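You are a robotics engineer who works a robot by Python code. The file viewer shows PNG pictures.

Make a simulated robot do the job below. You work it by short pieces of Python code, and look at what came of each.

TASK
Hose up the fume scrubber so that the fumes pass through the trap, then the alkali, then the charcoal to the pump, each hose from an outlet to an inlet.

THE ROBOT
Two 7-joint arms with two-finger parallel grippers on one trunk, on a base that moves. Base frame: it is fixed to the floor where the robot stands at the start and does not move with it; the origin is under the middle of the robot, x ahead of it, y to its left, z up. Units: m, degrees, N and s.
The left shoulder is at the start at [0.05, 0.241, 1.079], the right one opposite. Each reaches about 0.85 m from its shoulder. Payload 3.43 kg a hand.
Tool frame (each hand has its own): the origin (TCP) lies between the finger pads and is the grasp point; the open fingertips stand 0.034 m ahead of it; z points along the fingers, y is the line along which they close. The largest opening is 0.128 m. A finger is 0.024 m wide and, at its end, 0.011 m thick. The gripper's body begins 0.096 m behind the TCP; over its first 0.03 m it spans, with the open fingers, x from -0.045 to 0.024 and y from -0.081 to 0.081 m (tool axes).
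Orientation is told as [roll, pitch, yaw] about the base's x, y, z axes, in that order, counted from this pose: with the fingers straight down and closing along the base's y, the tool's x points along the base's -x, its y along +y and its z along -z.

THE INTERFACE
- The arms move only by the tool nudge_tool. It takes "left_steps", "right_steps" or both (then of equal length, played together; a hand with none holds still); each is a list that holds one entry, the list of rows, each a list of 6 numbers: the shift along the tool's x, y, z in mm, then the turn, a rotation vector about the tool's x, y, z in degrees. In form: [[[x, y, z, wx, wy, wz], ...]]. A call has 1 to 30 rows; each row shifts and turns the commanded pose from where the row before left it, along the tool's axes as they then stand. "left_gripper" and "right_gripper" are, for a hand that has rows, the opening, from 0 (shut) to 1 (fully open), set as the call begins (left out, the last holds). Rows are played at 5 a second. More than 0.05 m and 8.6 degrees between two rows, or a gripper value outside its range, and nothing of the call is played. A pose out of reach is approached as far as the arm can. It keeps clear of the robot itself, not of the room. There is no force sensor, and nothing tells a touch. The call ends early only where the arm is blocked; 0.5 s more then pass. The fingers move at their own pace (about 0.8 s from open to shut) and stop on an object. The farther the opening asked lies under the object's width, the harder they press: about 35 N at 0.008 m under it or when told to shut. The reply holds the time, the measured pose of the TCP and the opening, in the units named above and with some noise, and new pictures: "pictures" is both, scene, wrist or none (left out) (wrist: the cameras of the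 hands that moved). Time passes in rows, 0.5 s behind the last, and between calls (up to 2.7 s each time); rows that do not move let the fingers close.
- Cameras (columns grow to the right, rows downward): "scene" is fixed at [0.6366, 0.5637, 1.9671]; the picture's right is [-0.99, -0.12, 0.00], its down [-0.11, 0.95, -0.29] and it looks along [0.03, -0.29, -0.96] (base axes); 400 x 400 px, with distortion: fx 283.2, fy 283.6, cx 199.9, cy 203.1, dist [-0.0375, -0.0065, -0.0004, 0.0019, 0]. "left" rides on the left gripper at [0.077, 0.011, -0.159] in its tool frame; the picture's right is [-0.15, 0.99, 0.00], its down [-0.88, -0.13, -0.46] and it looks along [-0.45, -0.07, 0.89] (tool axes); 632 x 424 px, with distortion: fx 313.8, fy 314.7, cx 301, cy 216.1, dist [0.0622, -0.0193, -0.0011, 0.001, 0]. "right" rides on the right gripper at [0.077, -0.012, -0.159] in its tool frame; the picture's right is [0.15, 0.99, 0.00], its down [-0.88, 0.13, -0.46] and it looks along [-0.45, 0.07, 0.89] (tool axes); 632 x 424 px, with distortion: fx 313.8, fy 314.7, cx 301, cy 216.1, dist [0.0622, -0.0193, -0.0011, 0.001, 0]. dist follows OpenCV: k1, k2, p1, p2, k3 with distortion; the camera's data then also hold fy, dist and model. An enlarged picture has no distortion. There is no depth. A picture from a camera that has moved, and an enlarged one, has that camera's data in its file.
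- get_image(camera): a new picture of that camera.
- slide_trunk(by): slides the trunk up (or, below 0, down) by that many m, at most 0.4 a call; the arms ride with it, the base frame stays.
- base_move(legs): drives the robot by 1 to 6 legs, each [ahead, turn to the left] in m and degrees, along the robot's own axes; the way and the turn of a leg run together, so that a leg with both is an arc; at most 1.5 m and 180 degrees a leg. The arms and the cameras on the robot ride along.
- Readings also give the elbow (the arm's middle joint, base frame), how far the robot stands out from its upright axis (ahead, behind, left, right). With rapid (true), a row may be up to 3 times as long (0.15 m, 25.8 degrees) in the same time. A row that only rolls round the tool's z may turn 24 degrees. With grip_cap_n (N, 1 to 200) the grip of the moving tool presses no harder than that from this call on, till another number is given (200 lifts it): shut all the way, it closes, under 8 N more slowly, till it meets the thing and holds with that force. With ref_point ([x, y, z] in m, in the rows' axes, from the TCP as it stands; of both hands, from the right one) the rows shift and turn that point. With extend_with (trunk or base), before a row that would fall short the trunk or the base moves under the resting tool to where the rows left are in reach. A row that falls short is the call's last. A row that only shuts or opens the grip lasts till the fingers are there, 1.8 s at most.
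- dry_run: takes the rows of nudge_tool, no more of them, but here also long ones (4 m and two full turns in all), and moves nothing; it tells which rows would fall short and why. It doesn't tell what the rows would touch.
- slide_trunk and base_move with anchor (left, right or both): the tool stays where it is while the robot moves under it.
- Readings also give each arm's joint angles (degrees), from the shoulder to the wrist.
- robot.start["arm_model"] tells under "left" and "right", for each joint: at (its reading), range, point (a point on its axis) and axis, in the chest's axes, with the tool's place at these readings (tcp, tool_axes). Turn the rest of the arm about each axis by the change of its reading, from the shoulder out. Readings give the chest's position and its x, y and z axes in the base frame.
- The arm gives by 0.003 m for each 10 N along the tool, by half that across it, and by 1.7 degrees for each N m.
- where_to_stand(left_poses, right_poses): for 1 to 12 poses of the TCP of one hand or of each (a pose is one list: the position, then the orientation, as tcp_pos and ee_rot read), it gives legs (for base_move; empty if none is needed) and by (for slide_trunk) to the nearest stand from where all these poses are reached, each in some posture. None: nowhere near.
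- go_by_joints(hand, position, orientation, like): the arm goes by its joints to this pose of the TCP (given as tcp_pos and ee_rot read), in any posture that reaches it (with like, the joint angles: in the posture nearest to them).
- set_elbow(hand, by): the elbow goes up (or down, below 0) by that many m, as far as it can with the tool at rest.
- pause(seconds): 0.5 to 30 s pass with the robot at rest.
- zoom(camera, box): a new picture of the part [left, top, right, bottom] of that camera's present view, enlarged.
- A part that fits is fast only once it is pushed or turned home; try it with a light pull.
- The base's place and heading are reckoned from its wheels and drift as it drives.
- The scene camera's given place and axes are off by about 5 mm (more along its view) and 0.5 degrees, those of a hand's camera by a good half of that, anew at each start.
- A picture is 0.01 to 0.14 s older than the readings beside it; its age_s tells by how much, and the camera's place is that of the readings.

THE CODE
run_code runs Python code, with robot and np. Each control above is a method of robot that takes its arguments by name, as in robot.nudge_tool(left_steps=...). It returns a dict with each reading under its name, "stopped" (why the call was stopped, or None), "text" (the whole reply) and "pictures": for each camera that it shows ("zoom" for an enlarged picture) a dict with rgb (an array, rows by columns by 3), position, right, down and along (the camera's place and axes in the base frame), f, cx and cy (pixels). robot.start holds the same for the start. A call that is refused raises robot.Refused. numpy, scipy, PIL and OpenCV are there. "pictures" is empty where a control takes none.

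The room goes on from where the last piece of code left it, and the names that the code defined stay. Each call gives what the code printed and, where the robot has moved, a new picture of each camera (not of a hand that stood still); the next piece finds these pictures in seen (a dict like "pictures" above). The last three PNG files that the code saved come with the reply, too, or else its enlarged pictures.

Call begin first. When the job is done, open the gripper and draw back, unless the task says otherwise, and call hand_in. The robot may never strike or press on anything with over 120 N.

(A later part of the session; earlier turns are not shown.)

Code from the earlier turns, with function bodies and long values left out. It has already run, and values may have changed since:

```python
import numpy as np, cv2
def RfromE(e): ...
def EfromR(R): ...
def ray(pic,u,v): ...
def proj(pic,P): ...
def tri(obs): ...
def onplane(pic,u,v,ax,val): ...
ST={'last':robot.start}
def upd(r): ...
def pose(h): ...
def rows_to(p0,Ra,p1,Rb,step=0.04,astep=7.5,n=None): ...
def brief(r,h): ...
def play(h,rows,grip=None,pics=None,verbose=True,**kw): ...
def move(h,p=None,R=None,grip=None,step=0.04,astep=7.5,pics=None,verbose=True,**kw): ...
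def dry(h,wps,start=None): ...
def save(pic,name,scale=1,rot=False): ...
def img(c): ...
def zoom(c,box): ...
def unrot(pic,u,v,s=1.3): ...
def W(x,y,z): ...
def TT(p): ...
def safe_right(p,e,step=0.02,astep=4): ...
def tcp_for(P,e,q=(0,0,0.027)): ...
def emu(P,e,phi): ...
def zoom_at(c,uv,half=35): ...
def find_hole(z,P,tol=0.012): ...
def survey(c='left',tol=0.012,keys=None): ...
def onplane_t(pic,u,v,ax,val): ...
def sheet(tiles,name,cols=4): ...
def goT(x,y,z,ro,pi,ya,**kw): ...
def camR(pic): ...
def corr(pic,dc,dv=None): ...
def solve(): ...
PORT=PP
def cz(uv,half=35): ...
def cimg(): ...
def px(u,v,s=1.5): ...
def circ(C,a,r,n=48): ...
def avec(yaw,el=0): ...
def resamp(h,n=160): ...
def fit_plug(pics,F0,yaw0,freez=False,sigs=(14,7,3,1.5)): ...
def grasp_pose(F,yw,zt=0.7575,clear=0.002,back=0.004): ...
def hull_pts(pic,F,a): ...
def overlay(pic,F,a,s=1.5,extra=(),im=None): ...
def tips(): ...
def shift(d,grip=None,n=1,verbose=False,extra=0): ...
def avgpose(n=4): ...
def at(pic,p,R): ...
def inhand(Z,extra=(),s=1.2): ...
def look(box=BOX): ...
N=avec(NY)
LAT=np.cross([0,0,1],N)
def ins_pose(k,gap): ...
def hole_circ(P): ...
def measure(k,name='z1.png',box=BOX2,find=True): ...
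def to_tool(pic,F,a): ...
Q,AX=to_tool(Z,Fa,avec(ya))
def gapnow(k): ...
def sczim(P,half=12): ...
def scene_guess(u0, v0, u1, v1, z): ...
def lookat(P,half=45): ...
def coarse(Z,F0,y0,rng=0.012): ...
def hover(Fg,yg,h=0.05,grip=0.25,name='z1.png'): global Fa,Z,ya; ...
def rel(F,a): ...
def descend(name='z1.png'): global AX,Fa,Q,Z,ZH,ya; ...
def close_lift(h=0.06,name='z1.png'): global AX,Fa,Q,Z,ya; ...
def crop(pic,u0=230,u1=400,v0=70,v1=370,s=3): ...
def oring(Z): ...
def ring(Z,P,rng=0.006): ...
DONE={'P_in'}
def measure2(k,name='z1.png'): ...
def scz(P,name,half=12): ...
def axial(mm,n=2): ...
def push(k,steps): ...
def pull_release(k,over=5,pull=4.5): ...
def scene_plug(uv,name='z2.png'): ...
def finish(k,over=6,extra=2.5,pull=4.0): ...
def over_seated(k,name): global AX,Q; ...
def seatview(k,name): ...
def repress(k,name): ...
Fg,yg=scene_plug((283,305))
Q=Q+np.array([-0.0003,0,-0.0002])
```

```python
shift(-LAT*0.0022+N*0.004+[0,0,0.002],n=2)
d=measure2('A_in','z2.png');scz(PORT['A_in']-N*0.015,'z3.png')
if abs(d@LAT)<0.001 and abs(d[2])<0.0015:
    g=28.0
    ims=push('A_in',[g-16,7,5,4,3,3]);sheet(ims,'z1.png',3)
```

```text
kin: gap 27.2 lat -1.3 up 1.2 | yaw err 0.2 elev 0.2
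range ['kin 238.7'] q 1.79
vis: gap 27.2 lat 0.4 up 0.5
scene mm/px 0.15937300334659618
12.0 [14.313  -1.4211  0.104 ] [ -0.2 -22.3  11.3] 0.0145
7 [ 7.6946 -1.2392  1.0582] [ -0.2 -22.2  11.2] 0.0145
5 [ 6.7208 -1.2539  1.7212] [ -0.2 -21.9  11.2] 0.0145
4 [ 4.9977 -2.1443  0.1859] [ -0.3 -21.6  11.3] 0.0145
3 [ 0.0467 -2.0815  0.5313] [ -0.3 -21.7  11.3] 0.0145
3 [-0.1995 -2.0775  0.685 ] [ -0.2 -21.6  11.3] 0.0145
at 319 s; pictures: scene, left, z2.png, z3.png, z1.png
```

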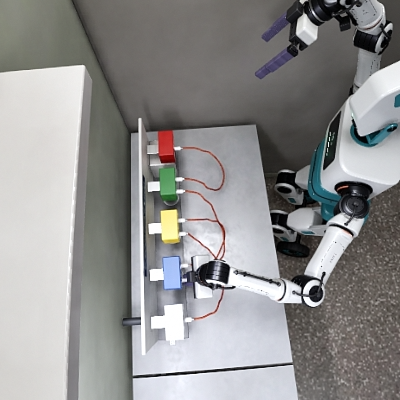

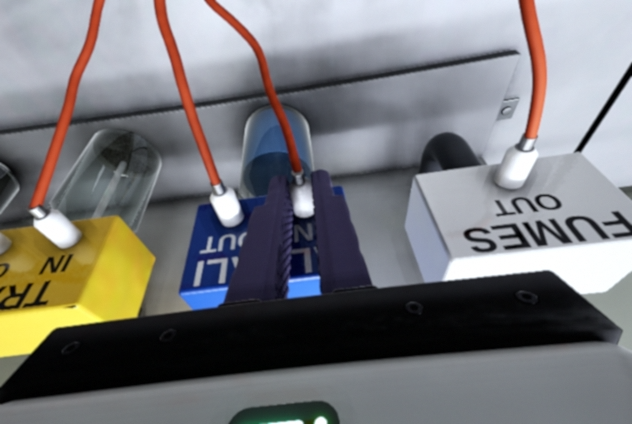

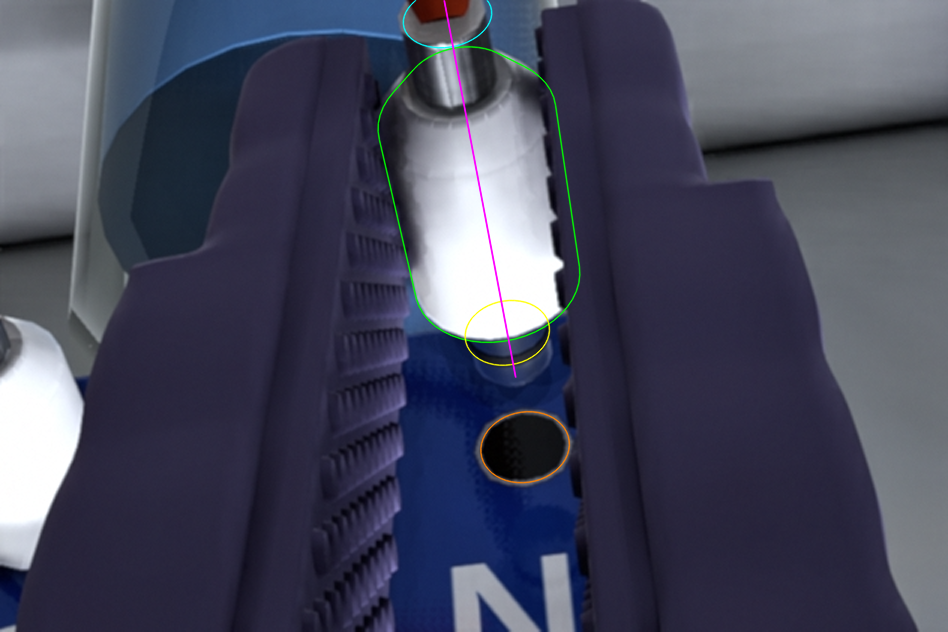

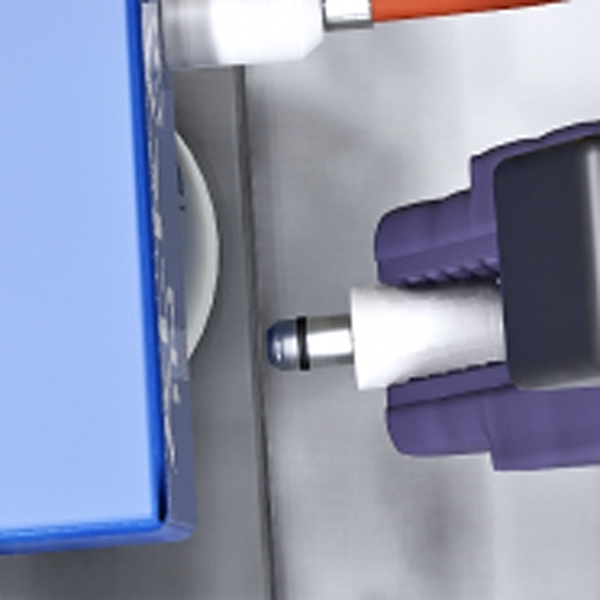

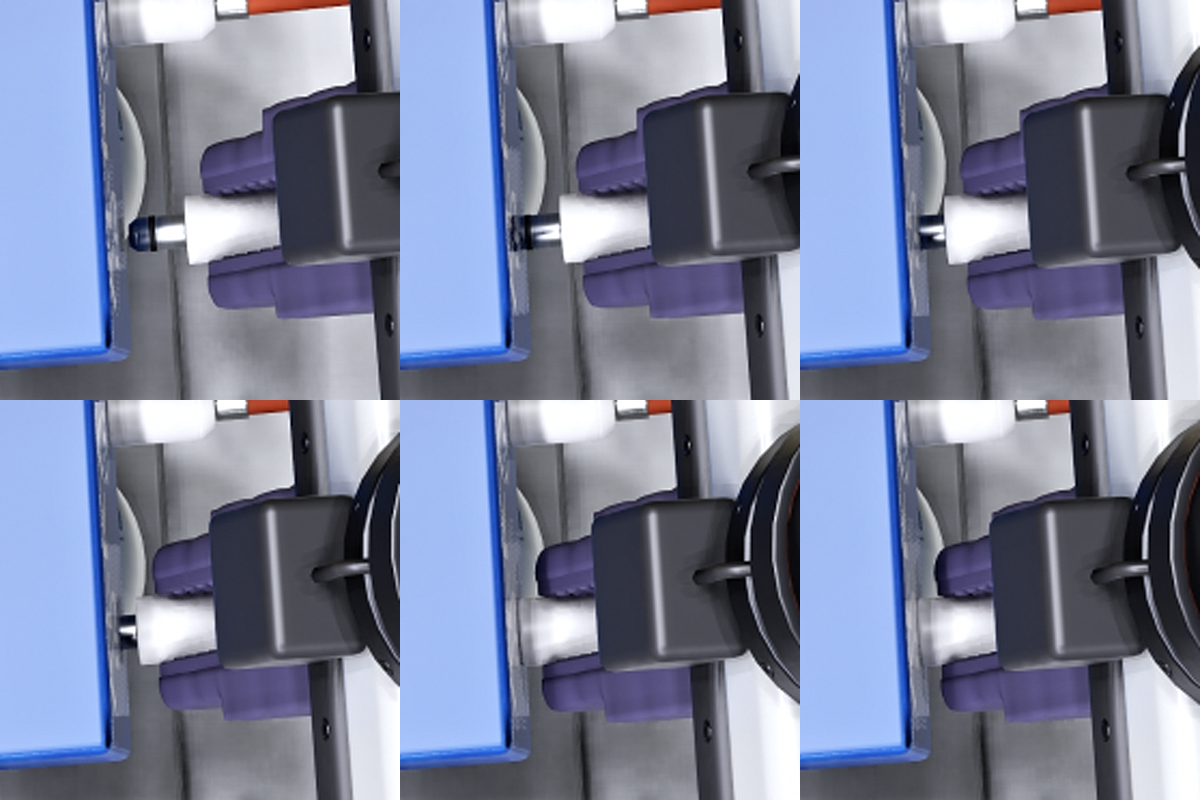

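```python
finish('A_in',extra=1.5)
def over_seated(k,name):
    global Q,AX
    Q=np.array([-0.0135,-0.0004,0.035]);AX=np.array([-np.cos(np.radians(22)),0,np.sin(np.radians(22))])
    p1,e1=ins_pose(k,0.0);p1=p1-LAT*0.002
    move('left',p1-N*0.06+[0,0,0.05],e1,step=0.03,astep=6,grip=0.25,verbose=False)
    move('left',p1-N*0.012+[0,0,0.03],e1,step=0.015,verbose=False)
    move('left',p1-N*0.002-[0,0,0.001],e1,step=0.01)
    seatview(k,name)
if 'A_in' in DONE: over_seated('F_out','z2.png')
```

```text
1.5 [-0.2208 -1.9568  0.7039] [ -0.1 -21.2  11.3] 0.0145
-11.5 [-1.743  -2.7861  0.3411] [ -0.1 -22.6  11.4] 0.0145
11.5 [-0.5623 -2.1657  0.4496] [ -0.2 -21.3  11.1] 0.0145
released [-2.2351 -2.0125 -0.734 ] [ -0.1 -22.   11.2]
left t 326.7 pos [0.6173, 0.5107, 1.0024] rot [0.1, -22.2, 11.1] gap 0.0322 J [81.9, 83.7, -54.8, 89.4, 79.2, -96.9, 22.8] stopped: None
left t 330.7 pos [0.6496, 0.6526, 0.9513] rot [0.2, -21.8, 11.2] gap 0.0322 J [80.0, 76.8, -53.6, 53.2, 73.9, -87.9, -6.8] stopped: None
[ 2.0553 -2.786  -0.8711] [  0.2 -21.8  11.1]
at 331 s; pictures: scene, left, z1.png, z2.png
```

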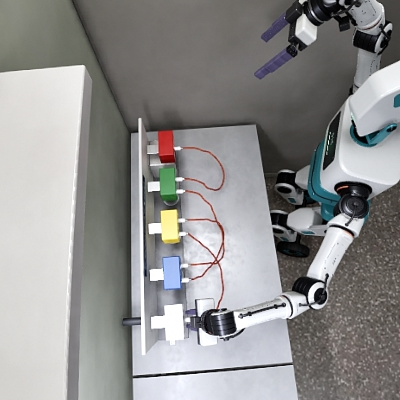

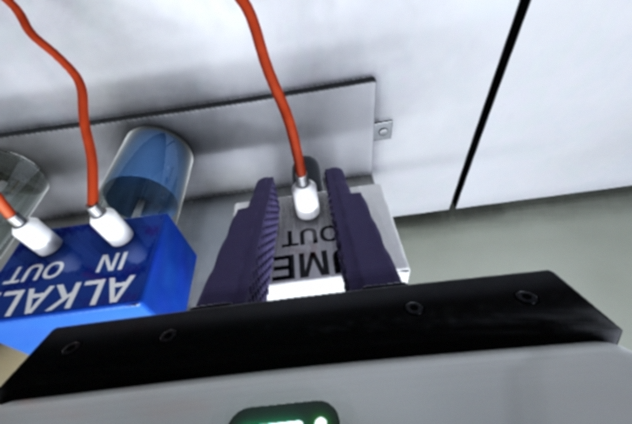

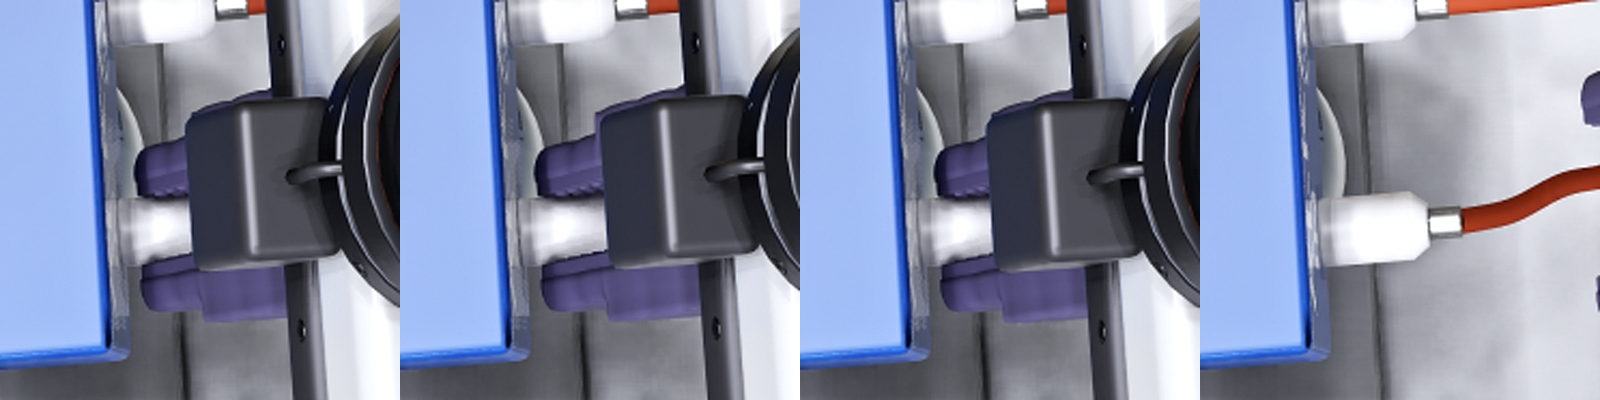

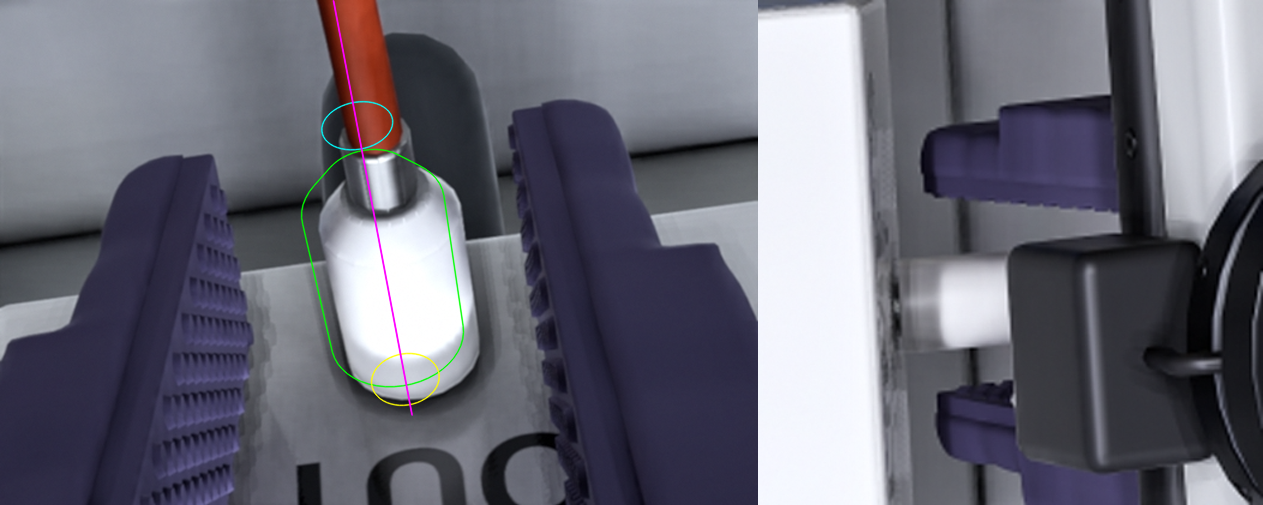

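```python
shift(LAT*0.0016+N*0.0005+[0,0,-0.0005],n=2)
repress('F_out','z1.png')
over_seated('T_out','z2.png')
```

```text
gap 0.0147 [ 2.1584 -1.7471 -1.2711] [  0.2 -21.8  11.1]
5 [ 1.9392 -1.7868 -1.1482] [  0.1 -21.4  11.1] 0.0146
3.5 [-0.6556 -1.1007 -1.1652] [ -0.3 -20.9  11. ] 0.0146
released [-1.4453 -2.2333 -2.0904] [ -0.1 -22.2  11. ]
left t 337.9 pos [0.5908, 0.6412, 1.0016] rot [-0.1, -22.3, 11.0] gap 0.0323 J [80.5, 87.7, -51.2, 68.8, 78.9, -94.8, -1.5] stopped: None
left t 343.5 pos [0.7172, 0.3038, 0.9511] rot [-0.4, -21.8, 11.2] gap 0.0323 J [82.1, 53.3, -61.6, 85.6, 66.7, -96.6, 46.1] stopped: None
[ 2.6382 -2.5408 -1.2666] [ -0.4 -21.8  11.2]
at 344 s; pictures: scene, left, z1.png, z2.png
```

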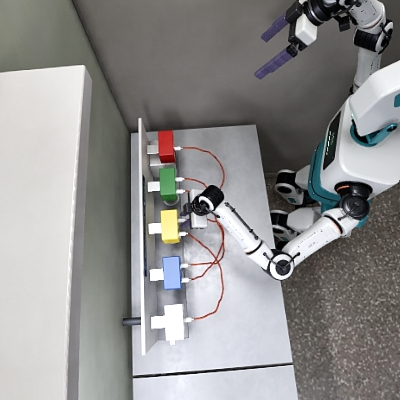

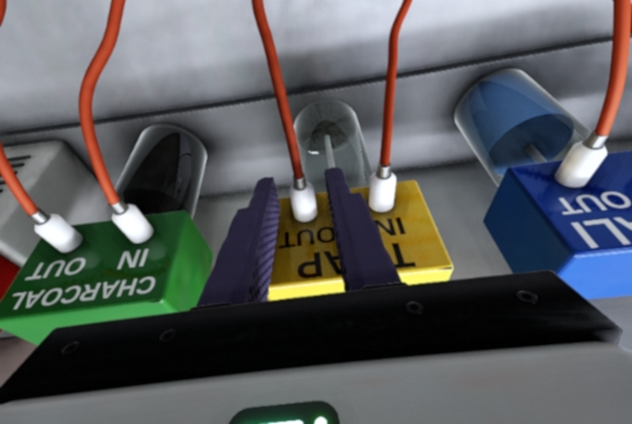

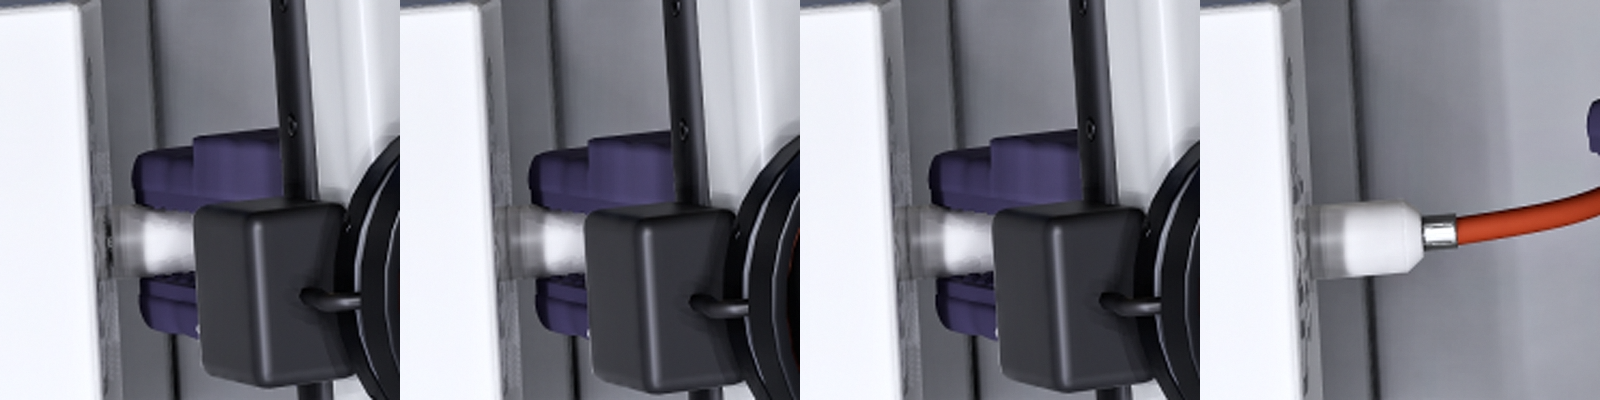

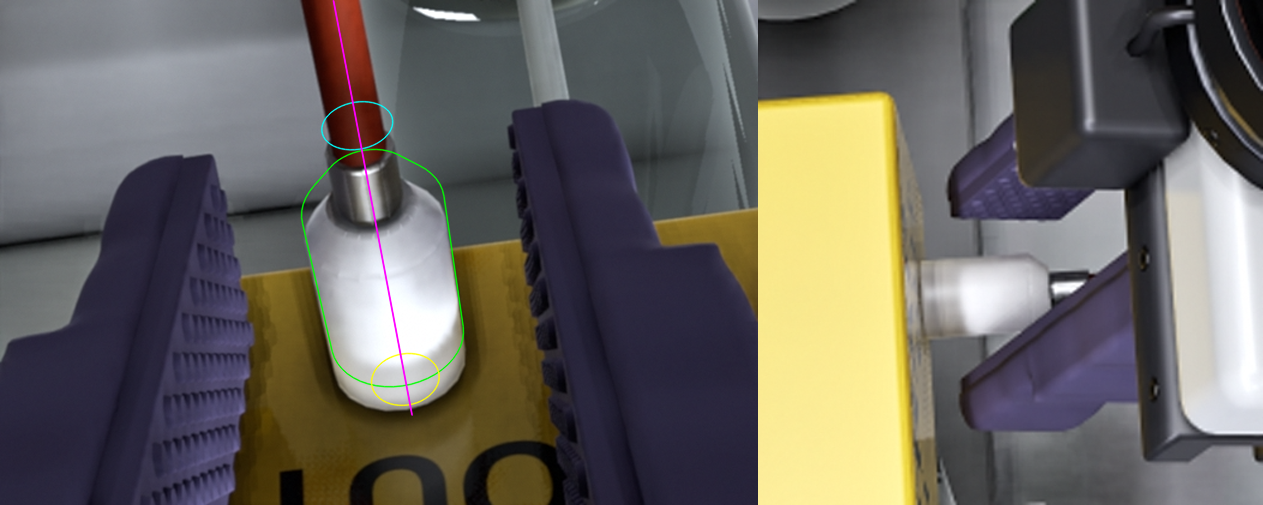

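```python
shift(N*0.002,n=1)
play('left',[[0]*6],grip=0.0,verbose=False);print('gap',ST['last']['left_finger_gap'],*gapnow('T_out'))
axial(5,3)
finish('T_out',over=5,extra=3)
```

```text
gap 0.0145 [ 0.7557 -2.252  -2.2666] [ -0.4 -21.8  11.3]
3 [-0.7382 -2.038  -1.5099] [ -0.2 -20.8  11. ] 0.0145
-12.0 [ 1.2345 -1.9543 -3.2977] [ -0.4 -22.4  11.4] 0.0145
11.5 [ 0.1526 -2.1967 -0.4527] [ -0.3 -20.7  11.1] 0.0145
released [-1.06   -1.7979 -1.4877] [ -0.4 -22.2  11.2]
left t 352.8 pos [0.6593, 0.2925, 0.9998] rot [-0.4, -22.3, 11.3] gap 0.0325 J [86.8, 57.8, -59.9, 98.5, 72.6, -105.0, 54.0] stopped: None
at 353 s; pictures: scene, left, z1.png
```

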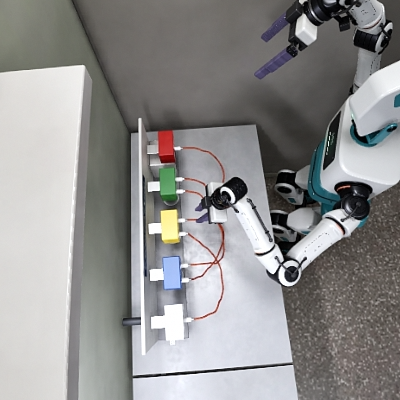

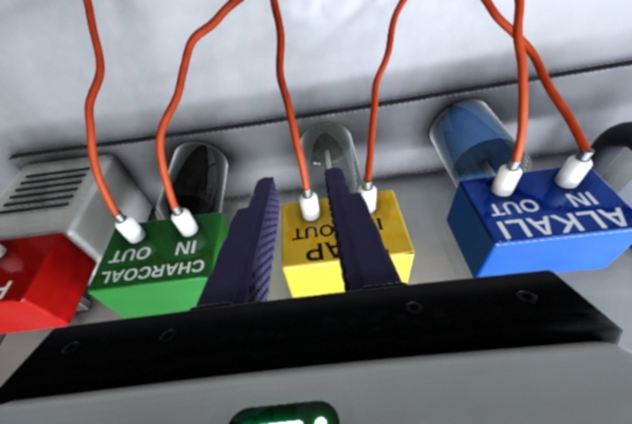

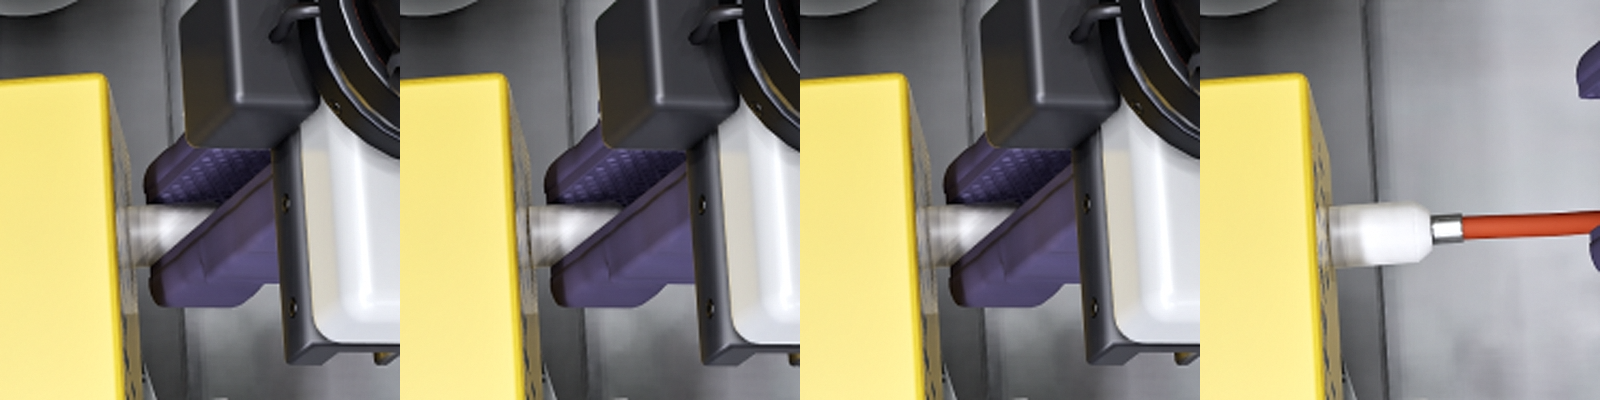

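```python
goT(0.60,0.22,1.06,0,-35,0,step=0.03,astep=6)
goT(0.49,0.27,1.10,0,-45,0,step=0.03,astep=6,grip=1.0)
upd(robot.pause(seconds=8))
sheet([sczim(PORT[k]-N*0.01) for k in ['F_out','A_in','A_out','T_in','T_out','C_in','C_out','P_in']],'z1.png',4)
save(zoom('scene',[100,135,300,335]),'z2.png',2.2)
save(img('left'),'z3.png',2,True)
print(ST['last']['text'])
```

```text
left t 354.2 pos [0.5454, 0.3334, 1.0615] rot [-0.3, -34.6, 11.2] gap 0.0325 J [89.3, 78.1, -49.2, 126.8, 81.1, -108.0, 61.3] stopped: None
left t 355.7 pos [0.428, 0.3612, 1.1001] rot [0.2, -45.0, 11.1] gap 0.1278 J [102.0, 97.6, -38.5, 143.7, 99.2, -109.6, 61.7] stopped: None
t: 363.7
left_tcp_pos: [0.4283, 0.3613, 1.1001]
left_ee_rot: [0.3, -44.9, 11.2]
left_finger_gap: 0.1278
left_joint angles: [102.0, 97.3, -38.5, 143.6, 99.2, -109.8, 61.8]
left_elbow: [0.1891, 0.5546, 1.0882]
right_tcp_pos: [0.5162, -0.0896, 1.3696]
right_ee_rot: [-0.4, -31.7, -4.9]
right_finger_gap: 0.1279
right_joint angles: [158.7, -6.0, -119.5, 31.4, -42.0, 105.1, -149.1]
right_elbow: [0.2158, -0.1974, 1.3595]
trunk travel left (down, up): [-0.25, 0.151]
robot x, y, heading: [0.0809, 0.0153, -9.1]
stands out: [0.482, 0.28, 0.616, 0.297]
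chest position: [0.0783, 0.0168, 1.0774]
chest axes: [[0.987, -0.1605, 0.0], [0.1605, 0.987, 0.0], [0.0, 0.0, 1.0]]
at 364 s; pictures: scene, left, z1.png, z2.png, z3.png
```

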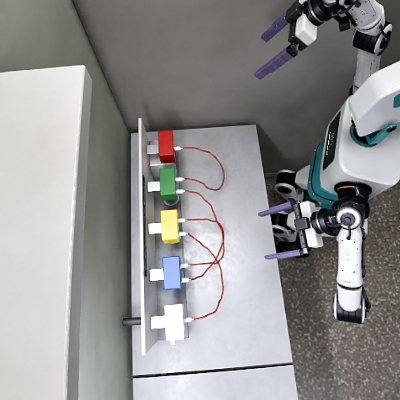

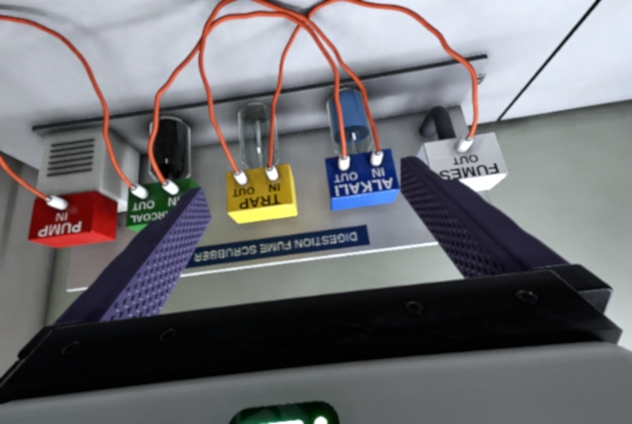

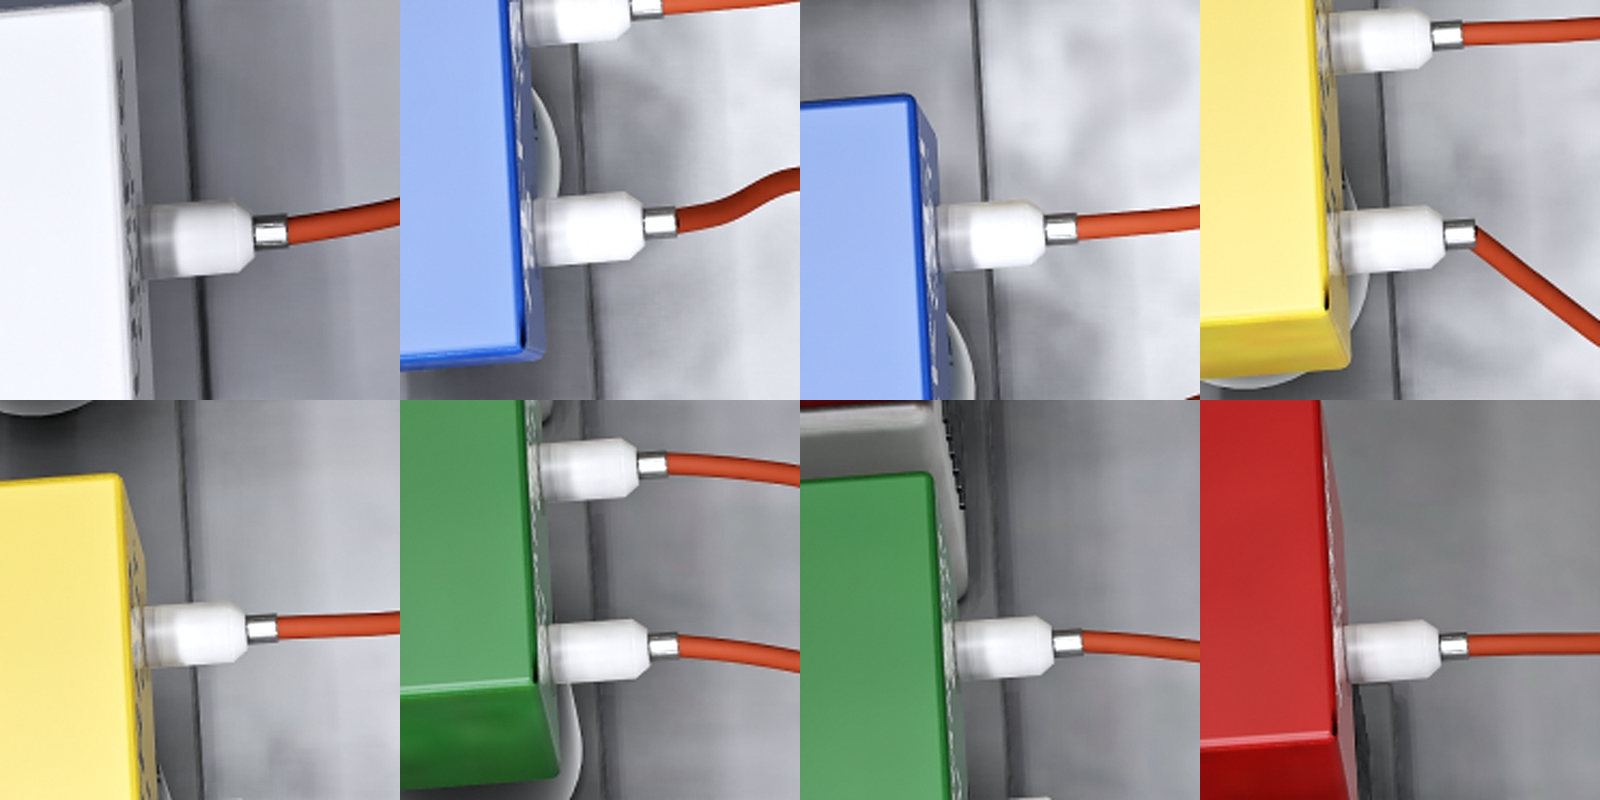

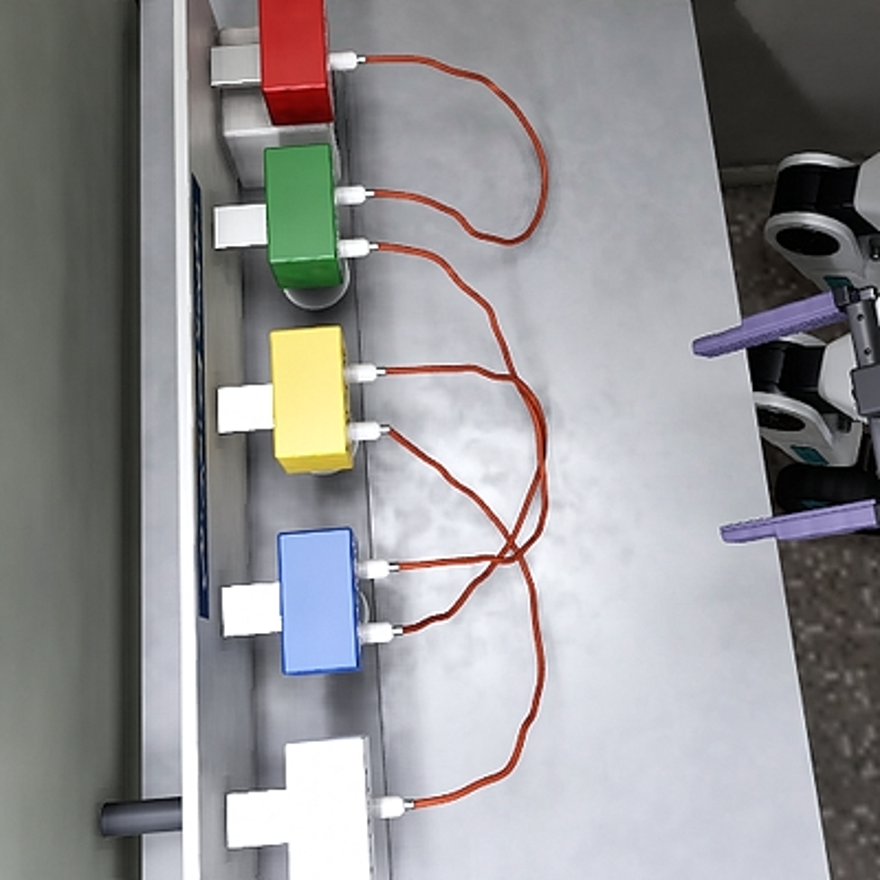

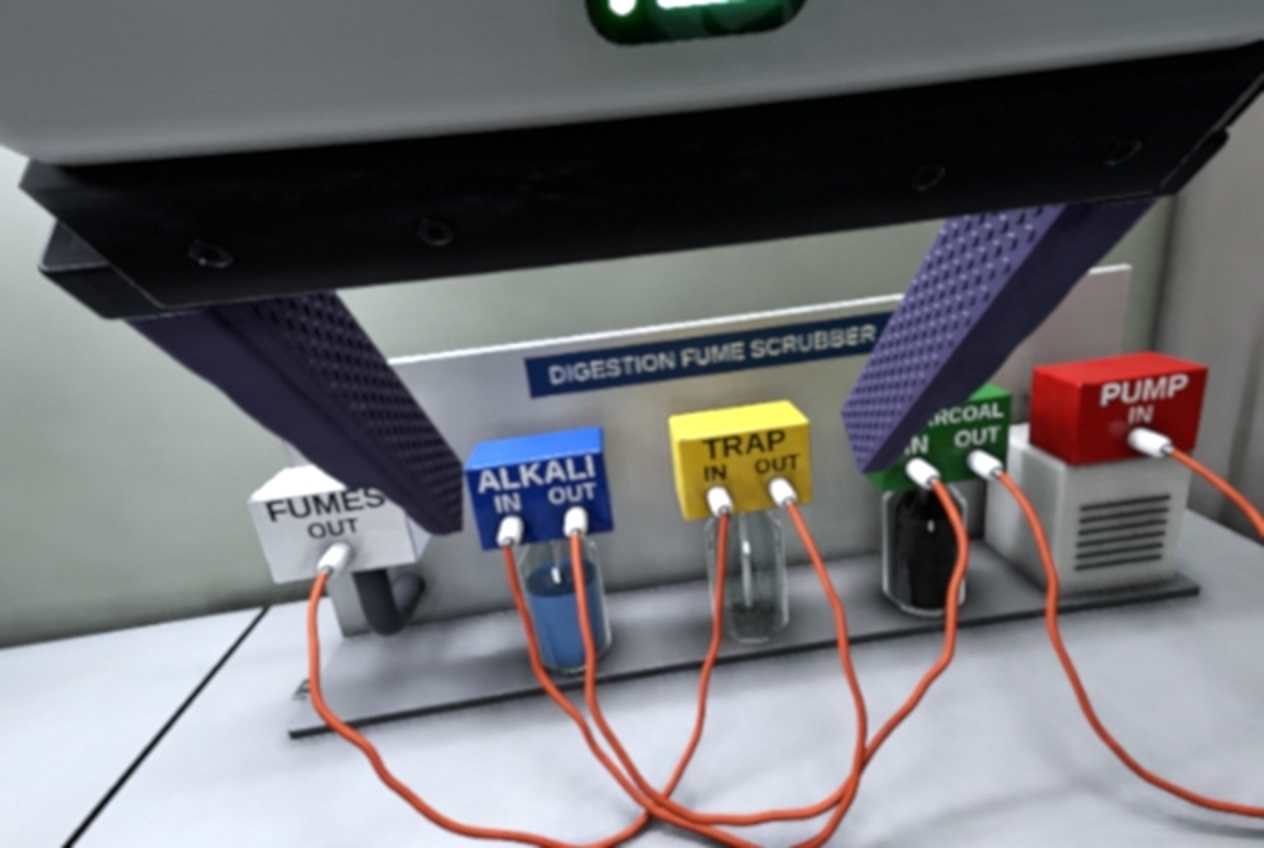

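Request:
hand_in()

```text
Handed in.
```

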